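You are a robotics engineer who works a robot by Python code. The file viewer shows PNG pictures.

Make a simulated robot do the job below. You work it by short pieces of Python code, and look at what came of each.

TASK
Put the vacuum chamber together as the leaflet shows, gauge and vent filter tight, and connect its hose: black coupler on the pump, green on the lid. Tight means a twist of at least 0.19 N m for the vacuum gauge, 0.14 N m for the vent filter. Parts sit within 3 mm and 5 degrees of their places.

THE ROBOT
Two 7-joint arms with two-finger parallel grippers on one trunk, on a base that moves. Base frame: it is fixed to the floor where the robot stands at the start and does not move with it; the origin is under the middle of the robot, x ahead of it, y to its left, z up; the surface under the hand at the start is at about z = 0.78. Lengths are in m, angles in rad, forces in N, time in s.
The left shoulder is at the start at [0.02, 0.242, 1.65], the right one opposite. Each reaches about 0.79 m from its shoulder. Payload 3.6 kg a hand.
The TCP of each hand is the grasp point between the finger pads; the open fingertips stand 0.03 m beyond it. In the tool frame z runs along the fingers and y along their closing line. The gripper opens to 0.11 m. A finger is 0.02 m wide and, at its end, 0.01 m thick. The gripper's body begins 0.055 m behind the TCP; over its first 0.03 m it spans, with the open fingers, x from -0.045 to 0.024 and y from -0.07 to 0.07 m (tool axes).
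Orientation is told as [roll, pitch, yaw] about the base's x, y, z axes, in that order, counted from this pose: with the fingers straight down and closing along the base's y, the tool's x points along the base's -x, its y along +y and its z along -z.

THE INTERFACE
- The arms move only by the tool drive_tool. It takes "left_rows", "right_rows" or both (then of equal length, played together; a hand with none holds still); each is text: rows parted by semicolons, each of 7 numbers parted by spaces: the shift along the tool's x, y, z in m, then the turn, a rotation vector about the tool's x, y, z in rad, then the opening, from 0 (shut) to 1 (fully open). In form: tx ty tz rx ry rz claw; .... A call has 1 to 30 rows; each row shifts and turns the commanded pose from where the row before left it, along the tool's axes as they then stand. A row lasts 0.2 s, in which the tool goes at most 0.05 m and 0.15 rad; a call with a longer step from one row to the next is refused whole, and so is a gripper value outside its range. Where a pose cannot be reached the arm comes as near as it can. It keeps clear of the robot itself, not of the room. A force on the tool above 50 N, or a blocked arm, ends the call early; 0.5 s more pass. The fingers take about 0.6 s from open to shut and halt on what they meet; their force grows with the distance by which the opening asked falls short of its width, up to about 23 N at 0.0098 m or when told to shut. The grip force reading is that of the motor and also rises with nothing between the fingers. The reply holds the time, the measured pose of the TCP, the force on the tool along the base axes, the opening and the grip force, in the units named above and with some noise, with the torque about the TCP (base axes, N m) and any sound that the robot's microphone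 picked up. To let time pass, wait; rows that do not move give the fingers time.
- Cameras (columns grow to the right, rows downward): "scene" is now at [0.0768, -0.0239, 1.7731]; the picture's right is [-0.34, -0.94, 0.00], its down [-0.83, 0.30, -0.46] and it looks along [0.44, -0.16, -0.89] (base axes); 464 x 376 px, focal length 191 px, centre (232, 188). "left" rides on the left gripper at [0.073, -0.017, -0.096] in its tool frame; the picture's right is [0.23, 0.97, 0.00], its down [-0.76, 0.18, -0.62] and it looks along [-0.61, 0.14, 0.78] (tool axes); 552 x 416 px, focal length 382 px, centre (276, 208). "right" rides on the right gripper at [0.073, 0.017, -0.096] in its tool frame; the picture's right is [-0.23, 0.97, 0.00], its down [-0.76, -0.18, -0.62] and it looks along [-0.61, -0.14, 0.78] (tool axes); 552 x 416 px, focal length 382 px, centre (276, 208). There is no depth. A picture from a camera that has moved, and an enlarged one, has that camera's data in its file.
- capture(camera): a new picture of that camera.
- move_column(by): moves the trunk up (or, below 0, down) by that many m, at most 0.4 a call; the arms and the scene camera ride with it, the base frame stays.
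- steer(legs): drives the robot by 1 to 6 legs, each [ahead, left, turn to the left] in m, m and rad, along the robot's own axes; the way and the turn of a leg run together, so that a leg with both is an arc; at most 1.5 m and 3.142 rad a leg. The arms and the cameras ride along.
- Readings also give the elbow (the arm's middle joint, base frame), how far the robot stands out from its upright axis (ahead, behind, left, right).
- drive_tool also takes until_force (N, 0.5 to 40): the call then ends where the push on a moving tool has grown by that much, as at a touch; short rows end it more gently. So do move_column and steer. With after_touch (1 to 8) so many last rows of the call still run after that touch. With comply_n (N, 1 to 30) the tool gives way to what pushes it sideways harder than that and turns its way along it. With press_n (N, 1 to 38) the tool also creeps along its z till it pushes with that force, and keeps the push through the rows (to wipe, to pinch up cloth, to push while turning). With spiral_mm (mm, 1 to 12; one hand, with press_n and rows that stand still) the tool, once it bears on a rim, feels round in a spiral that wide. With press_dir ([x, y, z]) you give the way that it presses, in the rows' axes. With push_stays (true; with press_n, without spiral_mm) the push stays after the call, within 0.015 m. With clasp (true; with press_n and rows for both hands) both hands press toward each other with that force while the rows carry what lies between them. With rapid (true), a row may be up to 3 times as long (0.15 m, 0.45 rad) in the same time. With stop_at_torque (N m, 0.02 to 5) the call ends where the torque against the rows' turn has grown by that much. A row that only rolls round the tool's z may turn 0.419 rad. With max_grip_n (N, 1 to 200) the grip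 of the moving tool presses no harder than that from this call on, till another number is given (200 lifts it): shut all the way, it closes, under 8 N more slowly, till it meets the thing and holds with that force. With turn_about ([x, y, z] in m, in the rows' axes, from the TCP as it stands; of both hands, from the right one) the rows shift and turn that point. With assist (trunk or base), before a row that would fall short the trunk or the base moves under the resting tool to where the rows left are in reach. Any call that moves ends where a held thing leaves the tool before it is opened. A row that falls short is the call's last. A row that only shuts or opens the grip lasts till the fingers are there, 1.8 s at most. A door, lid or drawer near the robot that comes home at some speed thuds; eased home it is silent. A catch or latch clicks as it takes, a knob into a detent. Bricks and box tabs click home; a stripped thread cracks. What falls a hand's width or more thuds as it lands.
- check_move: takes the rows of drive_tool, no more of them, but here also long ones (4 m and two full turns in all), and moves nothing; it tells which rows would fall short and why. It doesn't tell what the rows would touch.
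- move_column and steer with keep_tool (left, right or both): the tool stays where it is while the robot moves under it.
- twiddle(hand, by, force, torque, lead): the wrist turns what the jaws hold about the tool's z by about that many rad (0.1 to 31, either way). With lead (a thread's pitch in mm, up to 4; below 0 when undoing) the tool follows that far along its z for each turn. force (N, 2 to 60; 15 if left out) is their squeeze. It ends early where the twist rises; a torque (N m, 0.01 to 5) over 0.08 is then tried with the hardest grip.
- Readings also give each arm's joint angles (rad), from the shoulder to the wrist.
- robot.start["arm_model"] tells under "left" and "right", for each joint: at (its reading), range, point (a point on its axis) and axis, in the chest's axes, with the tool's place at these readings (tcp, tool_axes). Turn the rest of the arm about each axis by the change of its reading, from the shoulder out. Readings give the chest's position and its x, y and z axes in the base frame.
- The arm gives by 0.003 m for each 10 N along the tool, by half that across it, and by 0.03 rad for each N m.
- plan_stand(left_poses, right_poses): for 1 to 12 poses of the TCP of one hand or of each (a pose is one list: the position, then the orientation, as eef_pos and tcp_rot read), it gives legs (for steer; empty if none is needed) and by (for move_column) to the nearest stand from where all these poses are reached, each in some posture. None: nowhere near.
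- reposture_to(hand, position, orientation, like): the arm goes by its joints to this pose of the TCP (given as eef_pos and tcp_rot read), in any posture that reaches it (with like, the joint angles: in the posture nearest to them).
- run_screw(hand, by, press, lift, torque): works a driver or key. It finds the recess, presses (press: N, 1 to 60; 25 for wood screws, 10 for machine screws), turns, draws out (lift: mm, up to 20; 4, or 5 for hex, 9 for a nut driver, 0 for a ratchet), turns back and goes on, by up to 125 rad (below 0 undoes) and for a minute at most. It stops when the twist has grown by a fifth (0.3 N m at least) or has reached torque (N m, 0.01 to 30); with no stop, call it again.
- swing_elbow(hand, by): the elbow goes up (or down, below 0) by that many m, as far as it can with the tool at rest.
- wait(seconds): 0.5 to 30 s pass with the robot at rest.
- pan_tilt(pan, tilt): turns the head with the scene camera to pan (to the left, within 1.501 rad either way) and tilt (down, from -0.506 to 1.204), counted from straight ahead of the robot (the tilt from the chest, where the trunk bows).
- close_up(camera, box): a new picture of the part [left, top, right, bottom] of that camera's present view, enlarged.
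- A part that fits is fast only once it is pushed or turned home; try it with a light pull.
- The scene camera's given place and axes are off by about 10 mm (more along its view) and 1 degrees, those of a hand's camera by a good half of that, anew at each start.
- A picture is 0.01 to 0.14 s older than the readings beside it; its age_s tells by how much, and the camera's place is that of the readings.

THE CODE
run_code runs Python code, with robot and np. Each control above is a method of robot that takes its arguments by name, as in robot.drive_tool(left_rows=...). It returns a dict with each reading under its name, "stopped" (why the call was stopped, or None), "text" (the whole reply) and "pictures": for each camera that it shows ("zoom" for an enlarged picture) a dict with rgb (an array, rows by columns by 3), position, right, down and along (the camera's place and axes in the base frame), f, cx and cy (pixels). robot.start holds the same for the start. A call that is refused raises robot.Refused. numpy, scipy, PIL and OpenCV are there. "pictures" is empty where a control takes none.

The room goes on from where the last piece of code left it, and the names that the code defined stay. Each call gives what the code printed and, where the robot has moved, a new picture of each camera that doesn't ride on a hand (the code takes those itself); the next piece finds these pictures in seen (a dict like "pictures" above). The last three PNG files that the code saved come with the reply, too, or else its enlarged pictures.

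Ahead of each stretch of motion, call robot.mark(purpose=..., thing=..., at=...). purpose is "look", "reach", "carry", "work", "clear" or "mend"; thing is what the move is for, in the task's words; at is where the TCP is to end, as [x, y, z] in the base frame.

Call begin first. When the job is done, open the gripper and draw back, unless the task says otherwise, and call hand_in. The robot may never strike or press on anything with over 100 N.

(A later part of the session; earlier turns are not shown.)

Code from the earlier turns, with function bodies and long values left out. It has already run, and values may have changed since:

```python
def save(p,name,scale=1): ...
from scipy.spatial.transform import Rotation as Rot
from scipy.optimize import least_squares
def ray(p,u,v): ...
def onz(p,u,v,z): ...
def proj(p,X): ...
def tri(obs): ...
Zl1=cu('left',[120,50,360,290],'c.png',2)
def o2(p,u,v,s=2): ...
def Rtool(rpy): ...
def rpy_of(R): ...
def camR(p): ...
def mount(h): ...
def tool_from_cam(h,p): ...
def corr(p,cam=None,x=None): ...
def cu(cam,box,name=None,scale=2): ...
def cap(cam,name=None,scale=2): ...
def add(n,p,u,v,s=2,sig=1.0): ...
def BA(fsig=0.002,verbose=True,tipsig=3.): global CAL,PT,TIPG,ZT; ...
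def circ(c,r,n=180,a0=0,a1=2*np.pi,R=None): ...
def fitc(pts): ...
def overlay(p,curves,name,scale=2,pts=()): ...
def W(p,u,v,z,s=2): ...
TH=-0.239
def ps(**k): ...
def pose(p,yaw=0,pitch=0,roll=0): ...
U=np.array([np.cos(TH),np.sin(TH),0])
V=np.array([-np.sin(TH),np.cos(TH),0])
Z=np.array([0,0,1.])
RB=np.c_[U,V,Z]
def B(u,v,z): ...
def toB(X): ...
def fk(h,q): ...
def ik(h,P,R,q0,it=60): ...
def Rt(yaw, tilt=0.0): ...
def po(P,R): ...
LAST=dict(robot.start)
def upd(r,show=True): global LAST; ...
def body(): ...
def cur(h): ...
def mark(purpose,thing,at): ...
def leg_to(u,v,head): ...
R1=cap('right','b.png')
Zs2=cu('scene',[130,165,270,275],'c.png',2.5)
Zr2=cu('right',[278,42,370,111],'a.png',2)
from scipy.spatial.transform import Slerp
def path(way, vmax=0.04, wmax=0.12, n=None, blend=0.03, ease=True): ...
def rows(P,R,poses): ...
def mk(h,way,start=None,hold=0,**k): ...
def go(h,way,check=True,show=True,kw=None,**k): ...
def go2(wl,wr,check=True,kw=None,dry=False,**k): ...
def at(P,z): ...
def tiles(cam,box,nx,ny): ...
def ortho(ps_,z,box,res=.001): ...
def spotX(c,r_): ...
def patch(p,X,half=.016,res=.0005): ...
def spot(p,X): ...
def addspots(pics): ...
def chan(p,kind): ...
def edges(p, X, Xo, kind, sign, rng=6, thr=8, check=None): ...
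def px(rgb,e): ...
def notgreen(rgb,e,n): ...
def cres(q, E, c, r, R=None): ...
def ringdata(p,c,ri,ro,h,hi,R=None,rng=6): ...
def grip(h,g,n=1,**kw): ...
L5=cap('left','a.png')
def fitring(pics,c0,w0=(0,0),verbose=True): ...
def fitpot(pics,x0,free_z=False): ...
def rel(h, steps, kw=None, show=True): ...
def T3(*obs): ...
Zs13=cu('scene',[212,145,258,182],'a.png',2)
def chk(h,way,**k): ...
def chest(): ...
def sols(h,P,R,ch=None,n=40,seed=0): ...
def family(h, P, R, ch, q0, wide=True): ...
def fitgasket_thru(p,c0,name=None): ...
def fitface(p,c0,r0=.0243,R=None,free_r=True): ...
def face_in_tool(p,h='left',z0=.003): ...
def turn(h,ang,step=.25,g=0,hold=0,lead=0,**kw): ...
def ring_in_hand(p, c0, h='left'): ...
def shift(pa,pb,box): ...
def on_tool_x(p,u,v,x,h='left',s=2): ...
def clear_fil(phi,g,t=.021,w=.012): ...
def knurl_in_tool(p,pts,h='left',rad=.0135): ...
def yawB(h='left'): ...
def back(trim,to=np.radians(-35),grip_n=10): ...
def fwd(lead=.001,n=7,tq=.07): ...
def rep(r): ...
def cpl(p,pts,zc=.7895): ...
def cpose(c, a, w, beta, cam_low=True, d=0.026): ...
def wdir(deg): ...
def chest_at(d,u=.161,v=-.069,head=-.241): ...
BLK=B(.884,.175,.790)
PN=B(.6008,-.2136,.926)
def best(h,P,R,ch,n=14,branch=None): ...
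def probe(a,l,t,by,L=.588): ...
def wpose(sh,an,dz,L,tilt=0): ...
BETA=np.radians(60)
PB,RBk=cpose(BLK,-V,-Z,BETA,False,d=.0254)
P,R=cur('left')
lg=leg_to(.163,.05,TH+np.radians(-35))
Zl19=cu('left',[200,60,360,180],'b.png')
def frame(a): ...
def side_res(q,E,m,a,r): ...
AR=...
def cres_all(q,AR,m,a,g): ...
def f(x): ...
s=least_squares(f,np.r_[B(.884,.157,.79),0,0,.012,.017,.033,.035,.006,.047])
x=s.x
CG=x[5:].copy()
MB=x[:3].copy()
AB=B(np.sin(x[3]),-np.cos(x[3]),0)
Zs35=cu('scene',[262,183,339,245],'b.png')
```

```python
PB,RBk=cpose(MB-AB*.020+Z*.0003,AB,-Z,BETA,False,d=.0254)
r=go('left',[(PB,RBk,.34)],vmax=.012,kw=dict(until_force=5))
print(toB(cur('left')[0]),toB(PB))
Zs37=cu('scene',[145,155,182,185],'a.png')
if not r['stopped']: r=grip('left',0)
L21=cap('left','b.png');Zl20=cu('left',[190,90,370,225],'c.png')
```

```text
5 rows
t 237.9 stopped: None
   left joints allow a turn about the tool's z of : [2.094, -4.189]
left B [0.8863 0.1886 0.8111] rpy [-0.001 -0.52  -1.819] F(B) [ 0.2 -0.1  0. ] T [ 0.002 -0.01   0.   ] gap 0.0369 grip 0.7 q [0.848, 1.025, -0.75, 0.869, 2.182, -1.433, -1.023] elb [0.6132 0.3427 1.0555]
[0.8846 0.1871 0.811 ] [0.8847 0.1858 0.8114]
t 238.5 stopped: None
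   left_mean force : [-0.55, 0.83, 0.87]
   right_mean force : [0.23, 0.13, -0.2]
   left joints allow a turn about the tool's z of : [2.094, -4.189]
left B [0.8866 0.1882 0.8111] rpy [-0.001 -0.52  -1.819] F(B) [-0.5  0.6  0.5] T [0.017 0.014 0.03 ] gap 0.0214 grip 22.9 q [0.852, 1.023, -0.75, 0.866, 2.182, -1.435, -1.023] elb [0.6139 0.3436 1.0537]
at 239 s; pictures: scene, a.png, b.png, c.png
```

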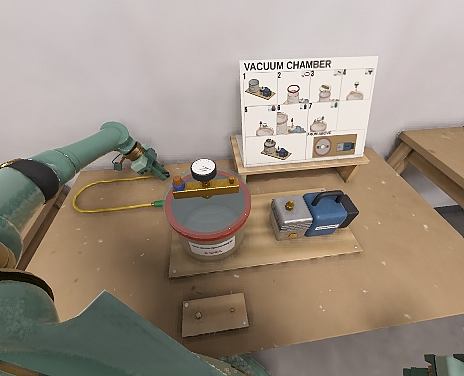

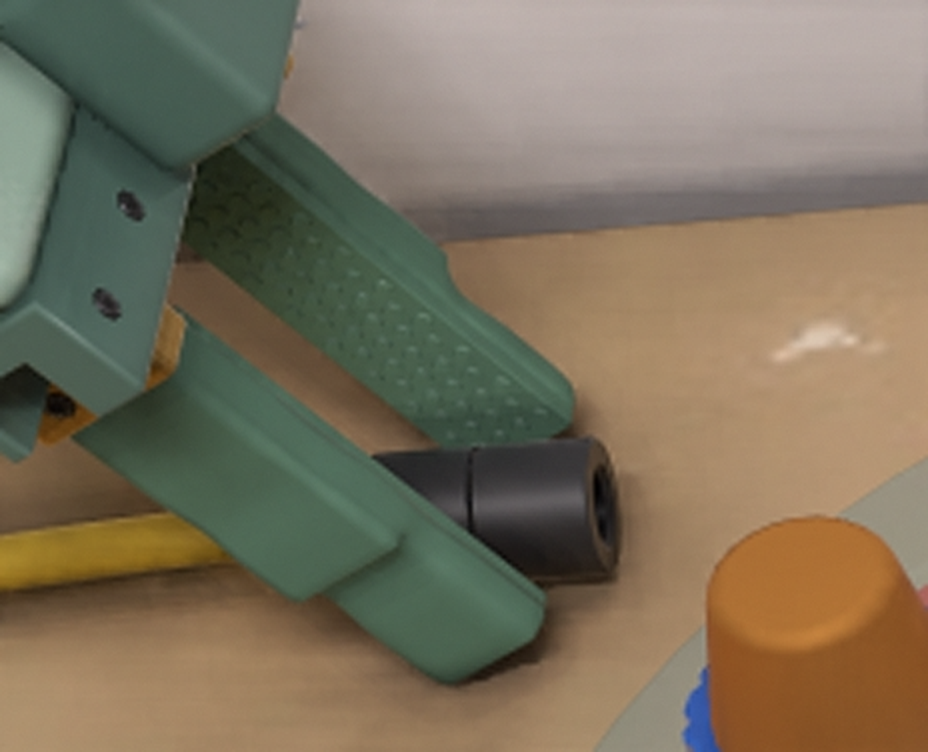

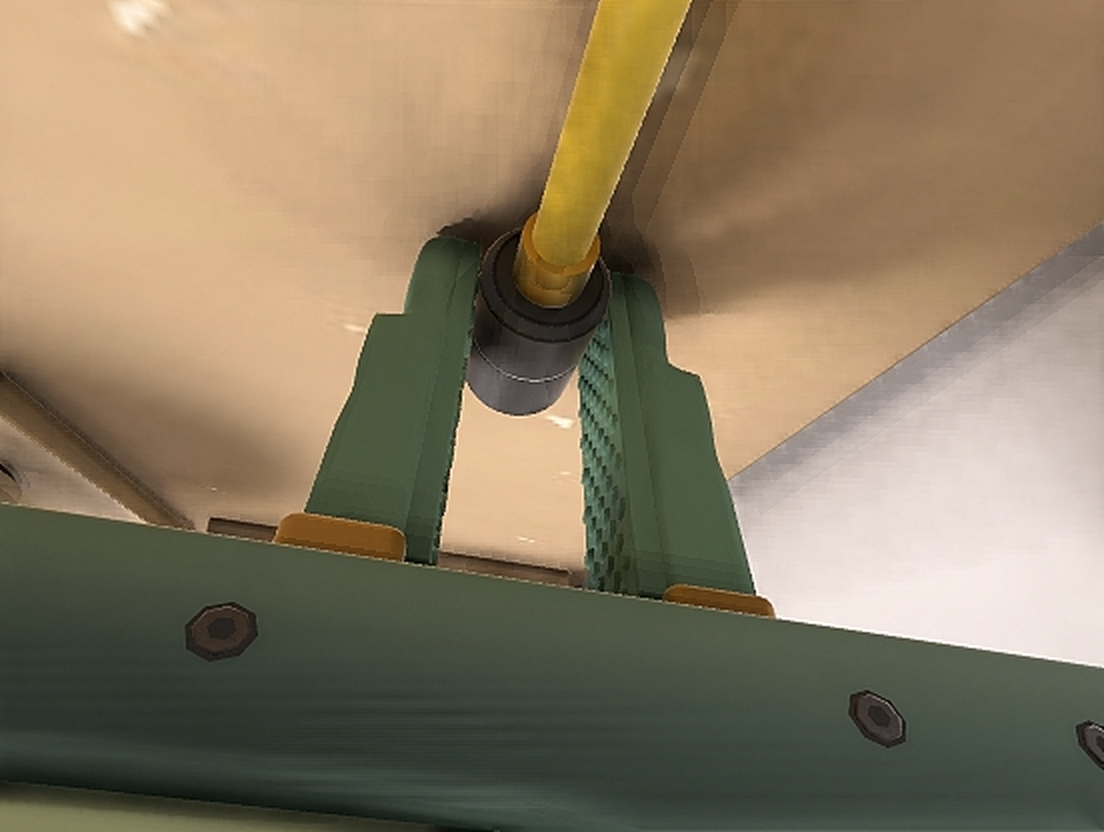

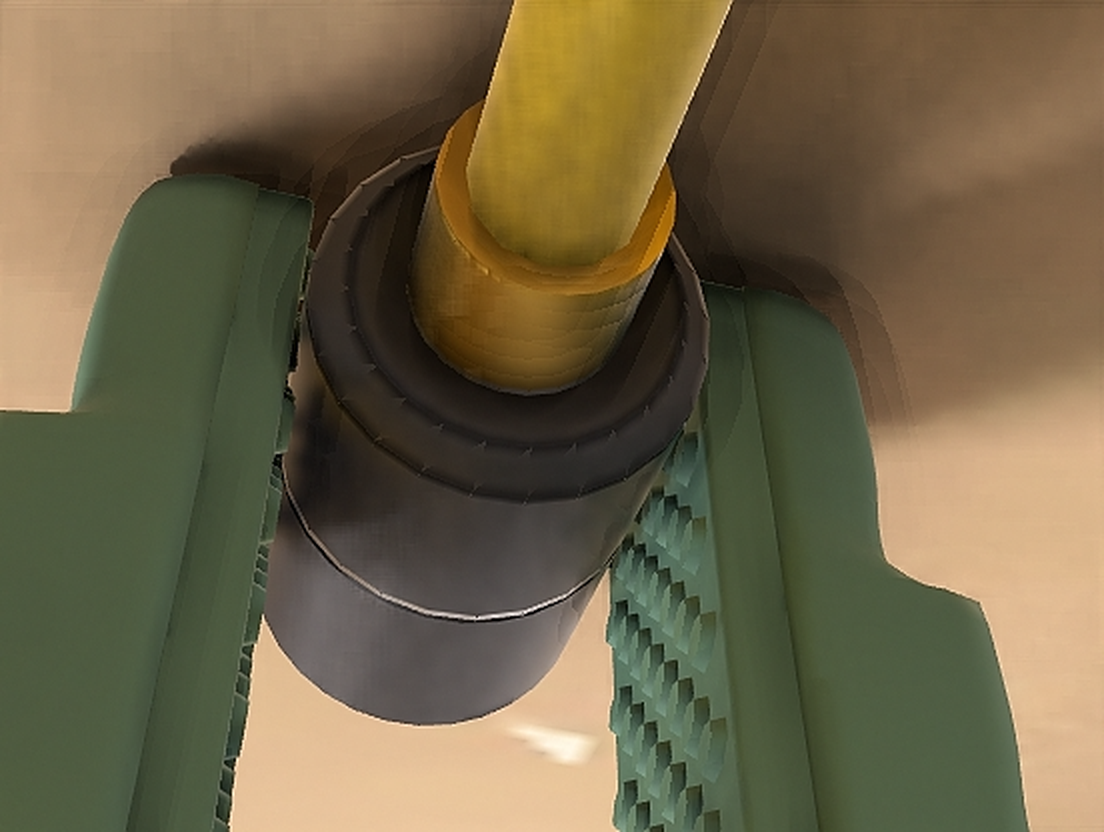

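```python
def in_hand(p,AR,x0=None,h='left'):
    P,R=tool_from_cam(h,p);q=corr(p)
    def mk_(x): 
        a=np.array([-np.sin(x[3]),x[4],np.cos(x[3])]);return x[:3],a/np.linalg.norm(a)
    f=lambda x:cres_all(q,AR,P+R@mk_(x)[0],R@mk_(x)[1],CG)
    s=least_squares(f,x0 if x0 is not None else [-.017,0,.035,1.05,0]);m,a=mk_(s.x);print('mouth in tool',m,'beta',np.degrees(s.x[3]),'skew',np.degrees(s.x[4]),'res',np.std(s.fun));return m,a
AR1={'mouth':[(266,622),(290,668),(340,706),(390,722),(440,724),(500,706),(555,662)],
'groove':[(283,460),(300,520),(345,572),(420,610),(475,619),(540,608),(610,565)],
'shoulder':[(307,310),(322,375),(378,443),(470,494),(527,502),(620,483),(680,436),(709,340),(700,280),(330,220),(400,158)],
'fbase':[(411,280),(425,335),(470,378),(530,395),(580,382),(615,350)],
'fend':[(437,175),(455,232),(500,275),(570,295),(625,282),(665,245),(676,200),(460,117)]}
mB,aB=in_hand(Zl20,AR1)
def hold_pose(mouth,w,m,a,down=-Z):
    # tool pose that puts the coupler's mouth at `mouth`, pointing `down`, fingers toward w
    e2=np.array([0,0,1.])-a*a[2];e2/=np.linalg.norm(e2);w=w-down*(w@down);w/=np.linalg.norm(w)
    R=np.c_[down,w,np.cross(down,w)]@np.c_[a,e2,np.cross(a,e2)].T;return mouth-R@m,R
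PF,RF=hold_pose(PN+Z*.03,wdir(-25),mB,aB)
P,R=cur('left');sl=Slerp([0,1],Rot.from_matrix([R,RF]));print(np.degrees((Rot.from_matrix(R).inv()*Rot.from_matrix(RF)).magnitude()),toB(PF))
for t in (.25,.5,.75,1): print(t,'z',toB(sl(t).as_matrix()[:,2]),'a',toB(sl(t).as_matrix()@aB))
mark('carry','black coupler',hold_pose(PN-Z*.014,wdir(-25),mB,aB)[0])
r=go('left',[(P+Z*.035-U*.005,sl(.03).as_matrix(),0),(B(.79,.175,.915),sl(.45).as_matrix(),0)],vmax=.03,wmax=.11,blend=.02)
cu('scene',[30,90,260,276],'a.png',2.5)
```

```text
mouth in tool [-0.0173  0.0001  0.0333] beta 59.94646126041308 skew -0.00905089493901088 res 0.00010594402988393543
134.8527798737946 [ 0.5825 -0.205   0.9877]
0.25 z [ 0.1901 -0.3132 -0.9305] a [-0.3211 -0.8977 -0.3016]
0.5 z [ 0.4407 -0.2133 -0.8719] a [-0.4354 -0.6337 -0.6394]
0.75 z [ 0.6638 -0.2331 -0.7106] a [-0.3149 -0.2967 -0.9016]
1 z [ 0.7845 -0.3658 -0.5008] a [-0. -0. -1.]
12 rows
t 241.4 stopped: None
   left joints allow a turn about the tool's z of : [2.094, -3.84]
left B [0.791  0.1749 0.9138] rpy [ 0.447  0.146 -2.63 ] F(B) [ 0.2  1.  -0.9] T [-0.065  0.056  0.05 ] gap 0.0214 grip 23.4 q [0.675, 1.574, -0.84, 2.021, 1.408, -1.052, -0.925] elb [0.5578 0.4441 1.1688]
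at 241 s; pictures: scene, a.png
```

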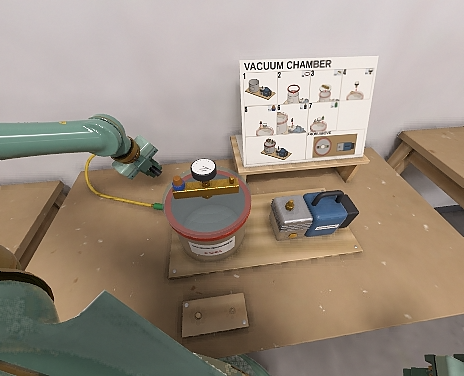

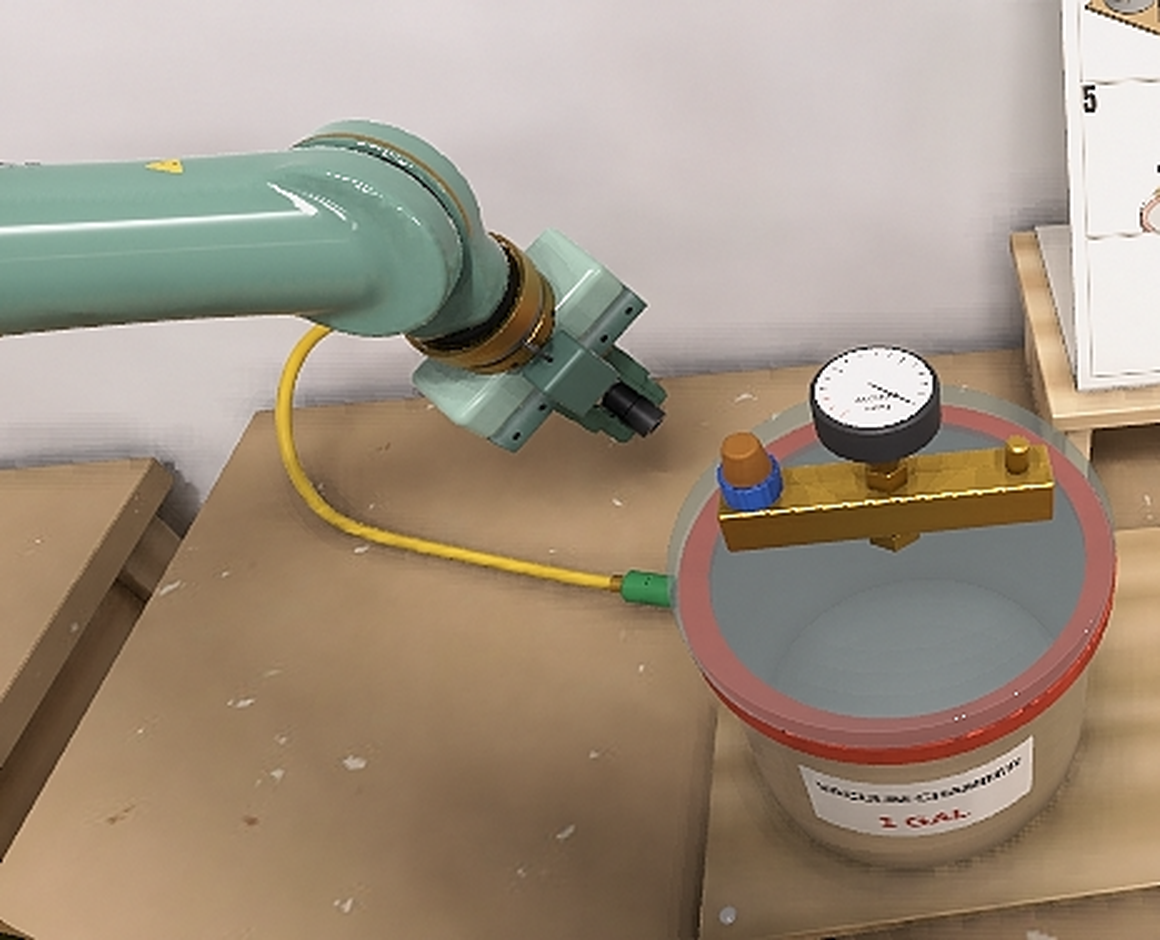

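```python
r=upd(robot.move_column(by=.17));body()
L22=cap('left','b.png');cu('scene',[30,80,280,282],'a.png',2.5)
P,R=cur('left')
way=[(B(.765,.06,1.09),sl(.58).as_matrix(),0),(B(.735,-.09,1.085),sl(.72).as_matrix(),0),(B(.65,-.195,1.045),sl(.93).as_matrix(),0),(PF,RF,0)]
print(chk('left',way,vmax=.03,wmax=.1))
for Pw,Rw,_ in way:
    S=family('left',Pw,Rw,chest(),np.array(LAST['left_joint angles']),wide=False);print(toB(Pw),[(np.round(e,2).tolist()) for q,e in S[::3]])
```

```text
t 244.0 stopped: None
left B [0.7909 0.1749 1.0846] rpy [ 0.447  0.144 -2.63 ] F(B) [ 0.1  0.  -0.1] T [-0.065  0.015  0.02 ] gap 0.0214 grip 23.0 q [0.541, 1.401, -0.698, 1.883, 1.449, -1.213, -0.977] elb [0.5455 0.4475 1.2982]
right B [ 0.2252 -0.3716  1.0127] rpy [-0.002 -0.003 -0.845] F(B) [-0.5  0.3  1. ] T [-0.044 -0.031  0.02 ] gap 0.0549 grip 0.0 q [0.553, 1.246, -0.962, 2.29, 1.613, -1.751, 1.515] elb [-0.0475 -0.4465  1.2544]
trunk travel left (down, up) [-0.464, 0.299]
robot x, y, heading [0.1677, 0.0105, -0.838]
stands out [0.48, 0.291, 0.613, 0.601]
chest position [0.1789, -0.0031, 1.3504]
chest axes [[0.6645, -0.7462, -0.0415], [0.7468, 0.6651, -0.0001], [0.0277, -0.0309, 0.9991]]
head pan, tilt [0.452, 0.852]
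chest B [0.1745 0.0393 1.3504]
('every row is in reach', 19)
[0.765 0.06  1.09 ] [[0.62, 0.33, 1.42], [0.61, 0.36, 1.36], [0.6, 0.38, 1.3], [0.58, 0.38, 1.25], [0.57, 0.37, 1.2], [0.52, 0.31, 1.11], [0.46, 0.2, 1.07], [0.43, 0.09, 1.08]]
[ 0.735 -0.09   1.085] [[0.62, 0.15, 1.43], [0.64, 0.21, 1.35], [0.63, 0.24, 1.26], [0.59, 0.24, 1.18], [0.55, 0.22, 1.13], [0.47, 0.16, 1.08], [0.4, 0.08, 1.08]]
[ 0.65  -0.195  1.045] [[0.57, 0.03, 1.38], [0.61, 0.09, 1.3], [0.59, 0.14, 1.21], [0.56, 0.15, 1.15], [0.49, 0.15, 1.09], [0.4, 0.12, 1.06], [0.33, 0.08, 1.07]]
[ 0.5825 -0.205   0.9877] [[0.53, -0.01, 1.32], [0.57, 0.06, 1.25], [0.56, 0.11, 1.17], [0.52, 0.14, 1.12], [0.45, 0.15, 1.07], [0.37, 0.14, 1.05], [0.28, 0.11, 1.06]]
at 244 s; pictures: scene, b.png, a.png
```

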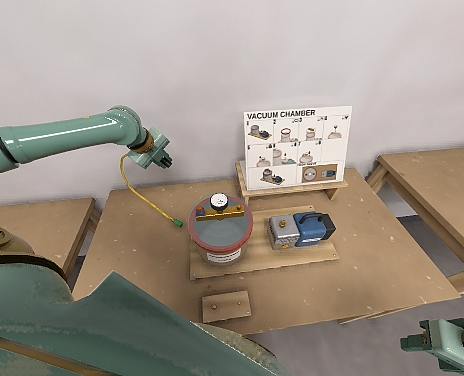

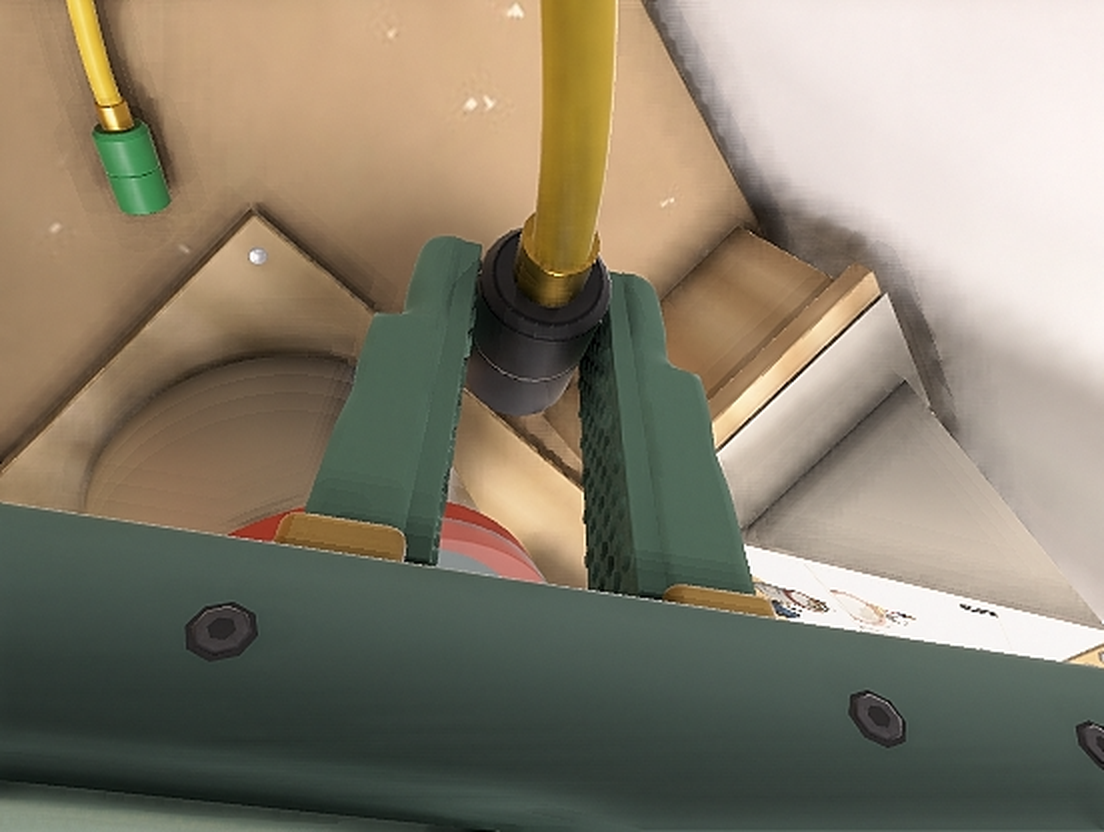

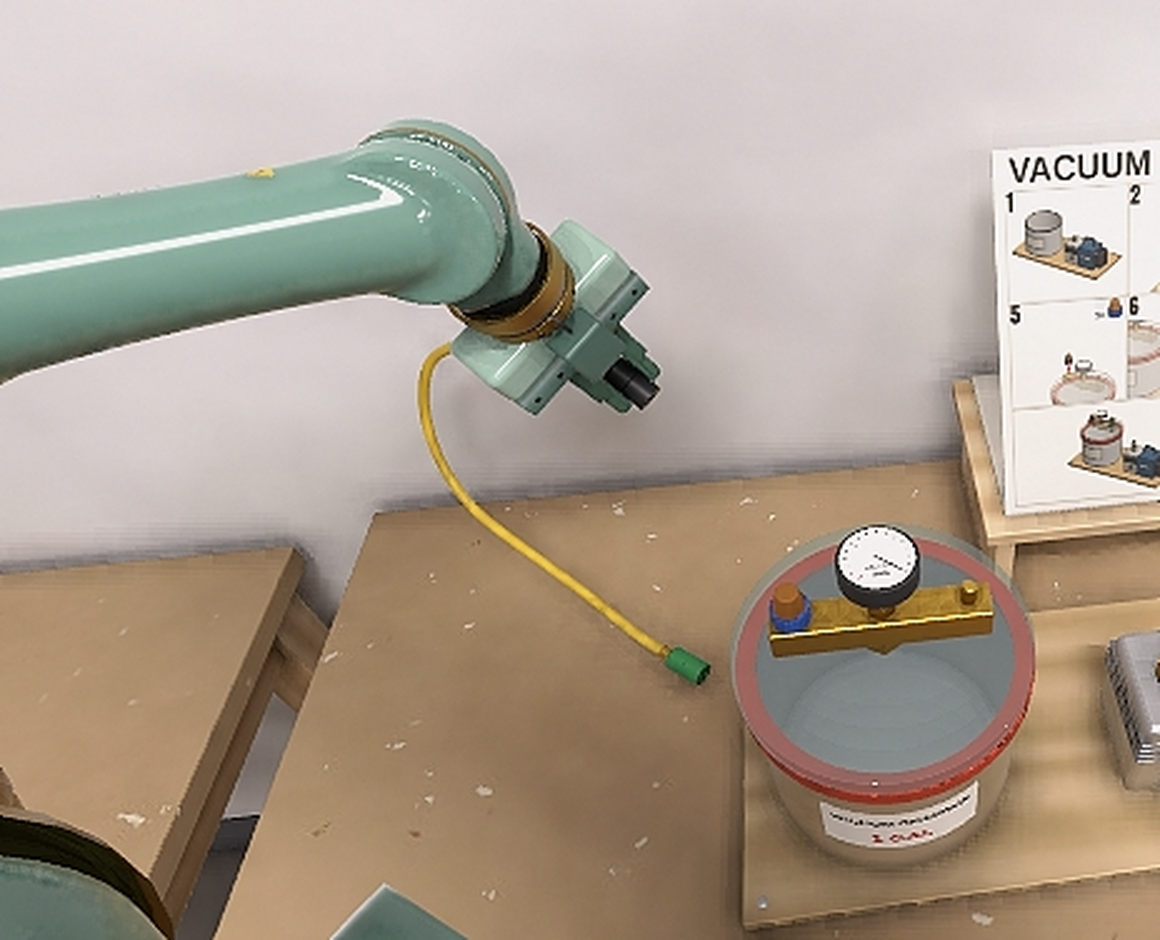

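```python
def boxpts(x0,x1,y0,y1,z0,z1,n=6):
    return np.array(np.meshgrid(np.linspace(x0,x1,n),np.linspace(y0,y1,n*2),np.linspace(z0,z1,n))).reshape(3,-1).T
def handpts(gap=.03,h='left'):
    g=gap/2;cy=-.017 if h=='left' else .017
    return {'body':boxpts(-.045,.024,-.07,.07,-.085,-.055),'up':boxpts(-.06,.045,-.065,.065,-.125,-.085),'wrist':boxpts(-.045,.045,-.045,.045,-.24,-.125),
     'cam':boxpts(.05,.1,cy-.022,cy+.022,-.135,-.085),'fing':np.r_[boxpts(-.01,.01,g,g+.01,0,.03,4),boxpts(-.01,.01,-g-.01,-g,0,.03,4),boxpts(-.01,.01,g,g+.014,-.055,.002,4),boxpts(-.01,.01,-g-.014,-g,-.055,.002,4)]}
def sd_cyl(X,c,r,z0,z1):
    d=np.c_[np.linalg.norm(X[:,:2]-c,axis=1)-r,np.maximum(z0-X[:,2],X[:,2]-z1)];return np.linalg.norm(np.maximum(d,0),axis=1)+np.minimum(d.max(1),0)
def sd_box(X,lo,hi):
    d=np.maximum(np.array(lo)-X,X-np.array(hi));return np.linalg.norm(np.maximum(d,0),axis=1)+np.minimum(d.max(1),0)
def world(Xb):
    return {'gauge':sd_cyl(Xb,[.6195,.003],.027,1.031,1.055),'filter':sd_cyl(Xb,[.6195,.063],.0135,.99,1.03),'lid':sd_cyl(Xb,[.619,.002],.109,.93,.957),'pot':sd_cyl(Xb,[.618,.002],.1,.78,.94),
     'bar':sd_box(Xb,[.606,-.073,.97],[.633,.078,.9965]),'pump':sd_box(Xb,[.553,-.43,.78],[.648,-.178,.90]),'handle':sd_box(Xb,[.592,-.385,.89],[.61,-.285,.946]),'table':Xb[:,2]-ZT,'board':sd_box(Xb,[.49,-.43,.77],[.745,.126,.791]),'leaflet':sd_box(Xb,[.76,-.58,.77],[1.0,-.09,.88])}
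def clearance(poses,gap=.03,top=4):
    H=handpts(gap);best={}
    for i,(P,R,g) in enumerate(poses):
        for k,pts in H.items():
            for n,d in world((P+pts@R.T)@RB).items():
                if (k,n) not in best or d.min()<best[(k,n)][0]: best[(k,n)]=(round(float(d.min()),4),i)
    return sorted(best.items(),key=lambda kv:kv[1][0])[:top]
ps_=mk('left',way,vmax=.03,wmax=.1)[1];cl=clearance(ps_,.022);print(cl)
if cl[0][1][0]>.015:
    r=go('left',way,vmax=.03,wmax=.1)
    L23=cap('left','b.png');cu('scene',[110,120,350,314],'a.png',2.5);Zl21=cu('left',[190,90,370,225],'c.png')
```

```text
[(('body', 'gauge'), (0.026, 10)), (('up', 'gauge'), (0.0283, 10)), (('body', 'lid'), (0.0315, 18)), (('up', 'lid'), (0.0431, 18))]
19 rows
t 248.2 stopped: None
   left joints allow a turn about the tool's z of : [2.793, -2.967]
left B [ 0.5857 -0.2037  0.989 ] rpy [-0.006  1.042  2.466] F(B) [0.7 0.9 0. ] T [-0.012  0.049  0.   ] gap 0.0214 grip 23.0 q [0.81, 0.216, -1.484, 1.59, 0.316, -1.824, -0.944] elb [0.5294 0.1356 1.1263]
at 248 s; pictures: scene, b.png, a.png, c.png
```

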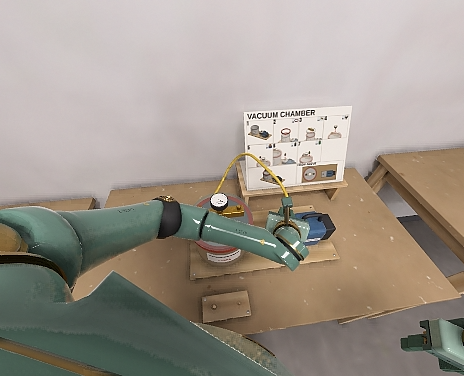

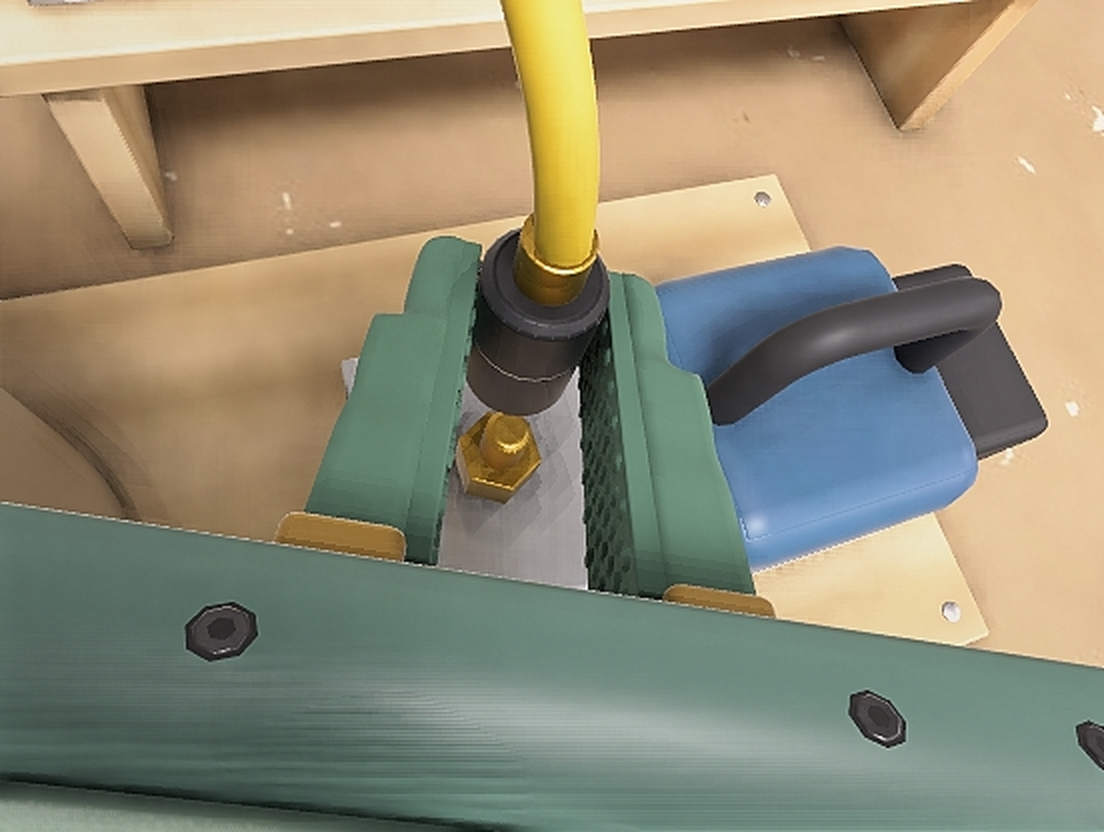

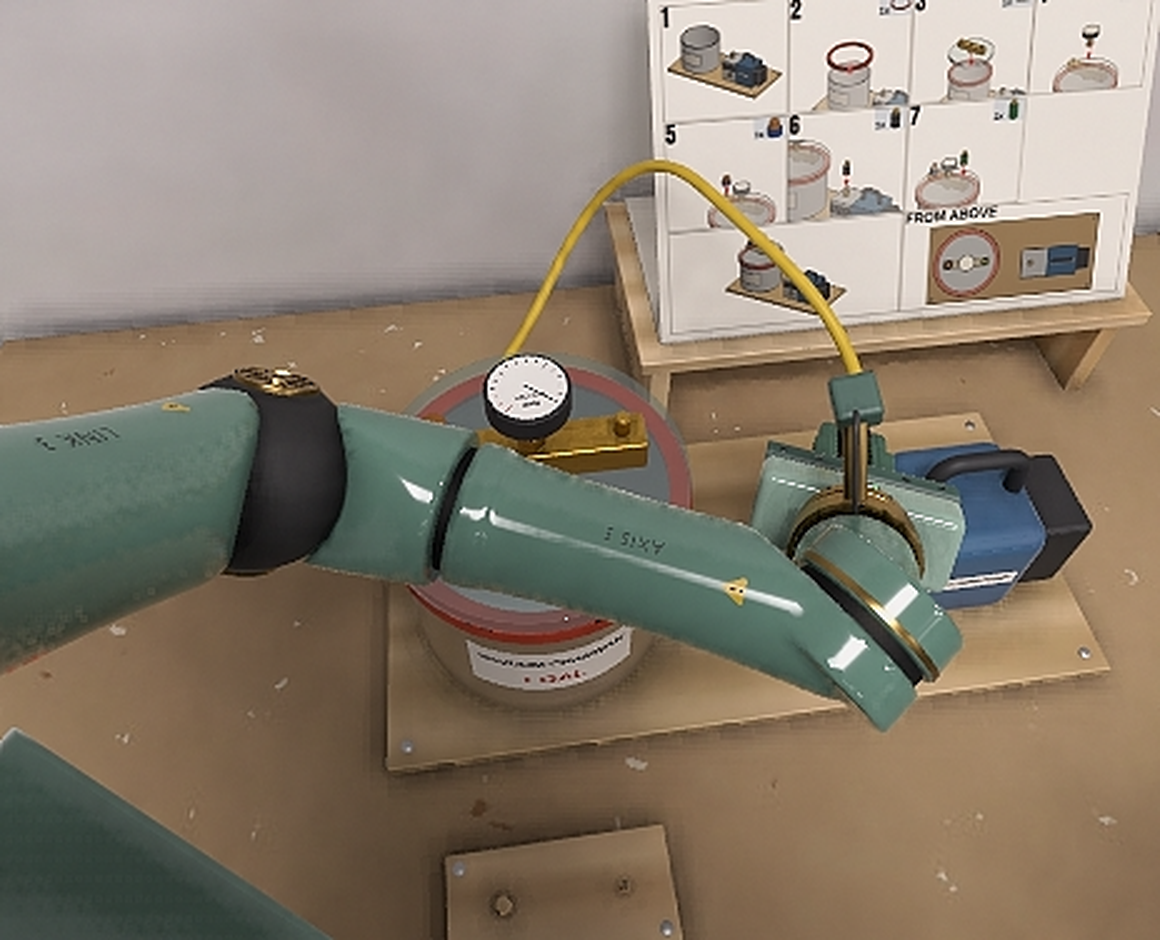

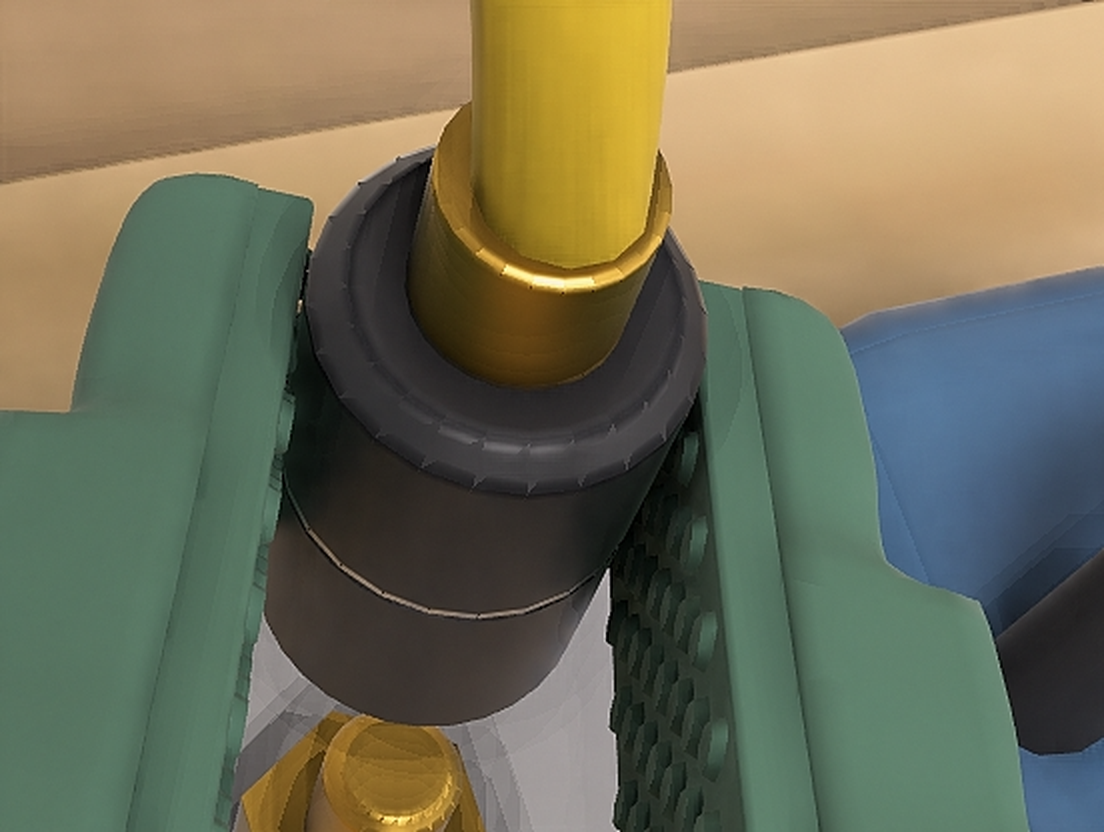

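```python
Zl22=cu('left',[205,190,297,259],'a.png')
AR2={k:[(u+dx,v+dy) for u,v in AR1[k]] for k,(dx,dy) in {'mouth':(0,1),'groove':(0,-3),'shoulder':(-1,-5),'fbase':(-2,-6),'fend':(-3,-4)}.items()}
mB,aB=in_hand(Zl21,AR2)
hx=[(537,297),(678,343),(696,490),(441,545),(417,398)]
H3=[W(Zr2,u,v,.9123) for u,v in hx];a=fitc(H3);print('hex',toB(np.r_[a[0],.9123]),a[1:], [np.round(toB(x),4) for x in H3])
print('scene nipple',toB(W(Zs35,355,221,.9262)),T3((Zr2,578,527,2),(Zs13,432,355,2),(Zs35,355,221,2)))
print('screws',toB(W(L23,763,199,.7915)),toB(W(L23,951,611,.7915)),'scene',toB(W(Zs35,729,95,.7915)),toB(W(R1,376,334,.7915)))
```

```text
mouth in tool [-0.0173  0.0001  0.0333] beta 60.34945943149883 skew 0.22656720356370327 res 0.00011951377788190055
hex [ 0.6001 -0.2135  0.9123] (np.float64(0.011031475120053954), np.float64(2.8369943215435537e-05)) [array([ 0.5891, -0.2135,  0.9123]), array([ 0.5946, -0.204 ,  0.9123]), array([ 0.6056, -0.204 ,  0.9123]), array([ 0.6057, -0.2231,  0.9123]), array([ 0.5944, -0.2231,  0.9123])]
scene nipple [ 0.6004 -0.2138  0.9262] (array([ 0.533 , -0.3498,  0.9263]), array([0.3, 0. , 0.3]))
screws [ 0.7261 -0.4122  0.7915] [ 0.5082 -0.4123  0.7915] scene [ 0.7291 -0.413   0.7915] [ 0.7283 -0.413   0.7915]
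at 248 s; pictures: a.png
```

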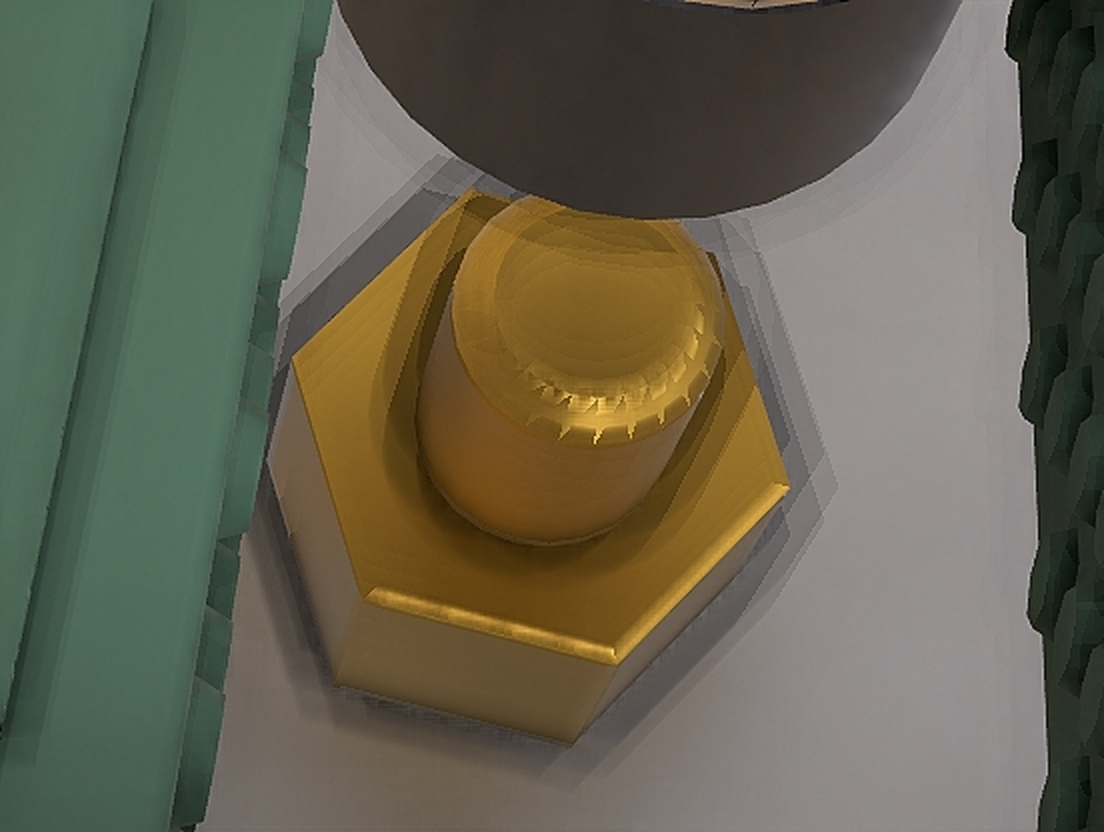

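```python
P,R=cur('left');mouth=P+R@mB;ax=R@aB;print('mouth',toB(mouth),'axis',toB(ax))
for z in (.910,.9123,.9146):
    a=fitc([W(Zl22,u,v,z) for u,v in [(470,189),(292,358),(365,599),(617,664),(790,489),(716,253)]])
    b=fitc([W(Zl22,u,v,z) for u,v in [(417,410),(425,460),(470,520),(545,546),(600,536),(632,510)]])
    print(z,toB(np.r_[a[0],z]-mouth),a[1],toB(np.r_[b[0],z]-mouth),b[1],'top',toB(W(Zl22,595,294,z+.0139)-mouth))
print('screw span',toB(W(Zs2,371,694,.7915,2.5)),toB(W(Zl1,146,488,.7915)))
```

```text
mouth [ 0.602  -0.2133  0.9562] axis [-0.012   0.004  -0.9999]
0.91 [-0.004  -0.0016 -0.0462] 0.011125296305309344 [-0.0041 -0.0015 -0.0462] 0.005428122745841841 top [-0.0031 -0.0022 -0.0323]
0.9123 [-0.0046 -0.0011 -0.0439] 0.01098930095728438 [-0.0047 -0.001  -0.0439] 0.0053617695070758845 top [-0.0037 -0.0017 -0.03  ]
0.9146 [-0.0052 -0.0006 -0.0416] 0.010853305609257844 [-0.0053 -0.0005 -0.0416] 0.00529541626835054 top [-0.0044 -0.0011 -0.0277]
screw span [0.507  0.1113 0.7915] [0.7263 0.1114 0.7915]
at 248 s; pictures: none, as the robot has not moved
```

```python
wv=np.cross(ax,-Z);dm=B(-.0044,-.0012,-.022)-np.cross(wv,mouth-P)
r=rel('left',[(dm*.3,wv*.3),(dm*.4,wv*.4),(dm*.3,wv*.3)])
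Zl23=cu('left',[205,175,297,244],'a.png');P,R=cur('left');mouth=P+R@mB;print('mouth',toB(mouth),'axis',toB(R@aB))
```

```text
t 249.2 stopped: None
   left joints allow a turn about the tool's z of : [2.793, -3.142]
left B [ 0.5805 -0.2044  0.9659] rpy [-0.009  1.055  2.454] F(B) [-0.9  1.1 -0.7] T [-0.034  0.054 -0.02 ] gap 0.0214 grip 23.1 q [0.794, 0.201, -1.525, 1.525, 0.255, -1.77, -0.916] elb [0.5238 0.1335 1.1217]
mouth [ 0.5976 -0.2137  0.935 ] axis [ 0.002  0.    -1.   ]
at 249 s; pictures: scene, a.png
```

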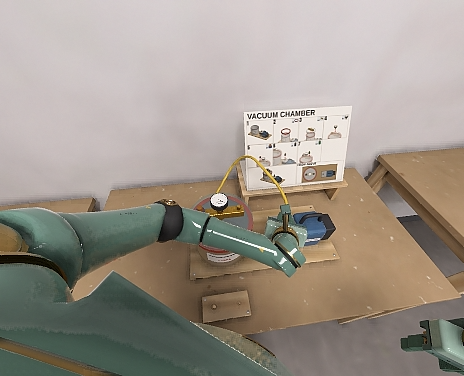

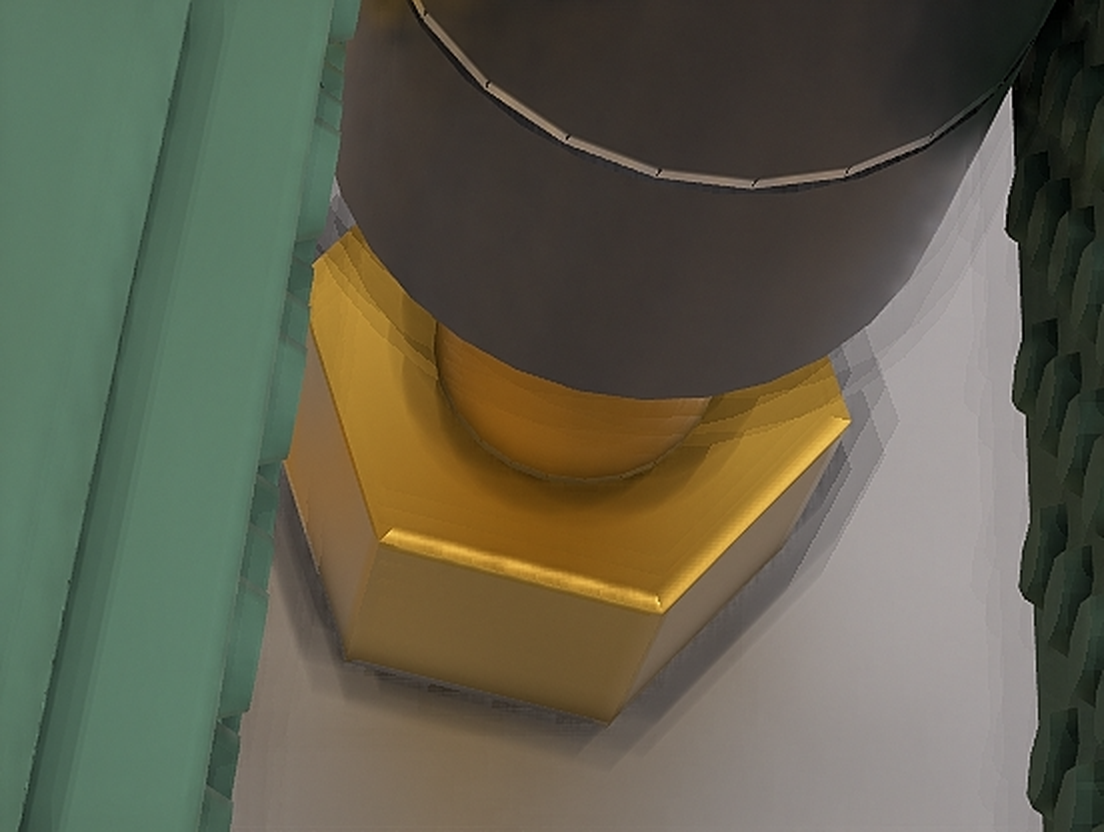

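```python
z=.9123
a=fitc([W(Zl23,u,v,z) for u,v in [(380,541),(662,613),(851,421),(298,275)]]);b=fitc([W(Zl23,u,v,z) for u,v in [(437,325),(440,378),(470,438),(520,472),(580,482),(655,465),(708,402)]])
print(toB(np.r_[a[0],z]-mouth),a[1],toB(np.r_[b[0],z]-mouth),b[1])
off=at(np.r_[b[0],z]-mouth,0)
if np.linalg.norm(off)<.0015:
    mark('work','black coupler',P-Z*.0227)
    r=rel('left',[(off-Z*.003,)]+[(-Z*.003,)]*9,kw=dict(until_force=25))
    Zl24=cu('left',[190,90,370,255],'a.png');P,R=cur('left');print('mouth',toB(P+R@mB))
```

```text
[-0.0006 -0.0008 -0.0227] 0.01103898305866694 [-0.0006 -0.0007 -0.0227] 0.0054470481016118035
t 251.6 stopped: None
   left joints allow a turn about the tool's z of : [2.793, -3.316]
   heard : snap
left B [ 0.5787 -0.2053  0.9447] rpy [-0.008  1.08   2.458] F(B) [ 0.5  3.7 20.2] T [-0.048 -0.269  0.09 ] gap 0.0214 grip 23.7 q [0.787, 0.169, -1.578, 1.428, 0.201, -1.714, -0.864] elb [0.5134 0.1268 1.1214]
mouth [ 0.596  -0.2153  0.9139]
at 252 s; pictures: scene, a.png
```

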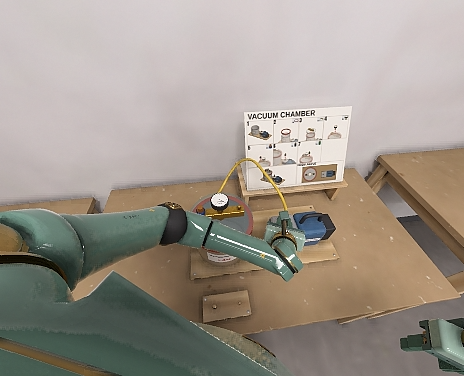

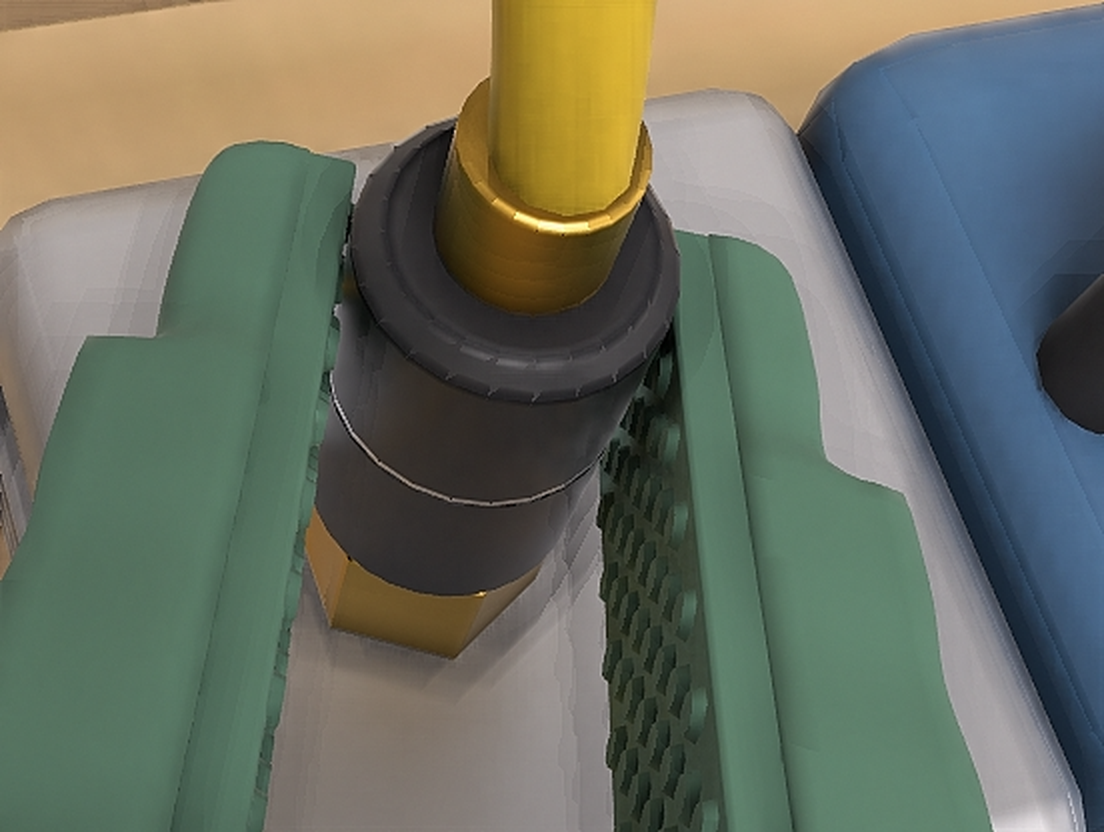

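```python
r=rel('left',[(Z*.004,),(Z*.004,),(Z*.002,),(Z*0,),(Z*0,)])
Zl25=cu('left',[190,90,370,255],'a.png');P,R=cur('left');print('mouth',toB(P+R@mB))
cu('scene',[110,120,350,314],'b.png',2.5);cap('right','c.png')
```

```text
t 252.6 stopped: None
   left_mean force : [0.15, 1.18, -2.29]
   right_mean force : [0.18, 0.23, -0.21]
   left joints allow a turn about the tool's z of : [2.793, -3.142]
left B [ 0.5791 -0.2054  0.9451] rpy [-0.009  1.058  2.457] F(B) [-0.6  1.9 -3.2] T [-0.039 -0.051  0.02 ] gap 0.0214 grip 22.7 q [0.789, 0.178, -1.569, 1.447, 0.22, -1.717, -0.878] elb [0.5166 0.1285 1.1213]
mouth [ 0.5974 -0.2139  0.9135]
at 253 s; pictures: scene, a.png, b.png, c.png
```

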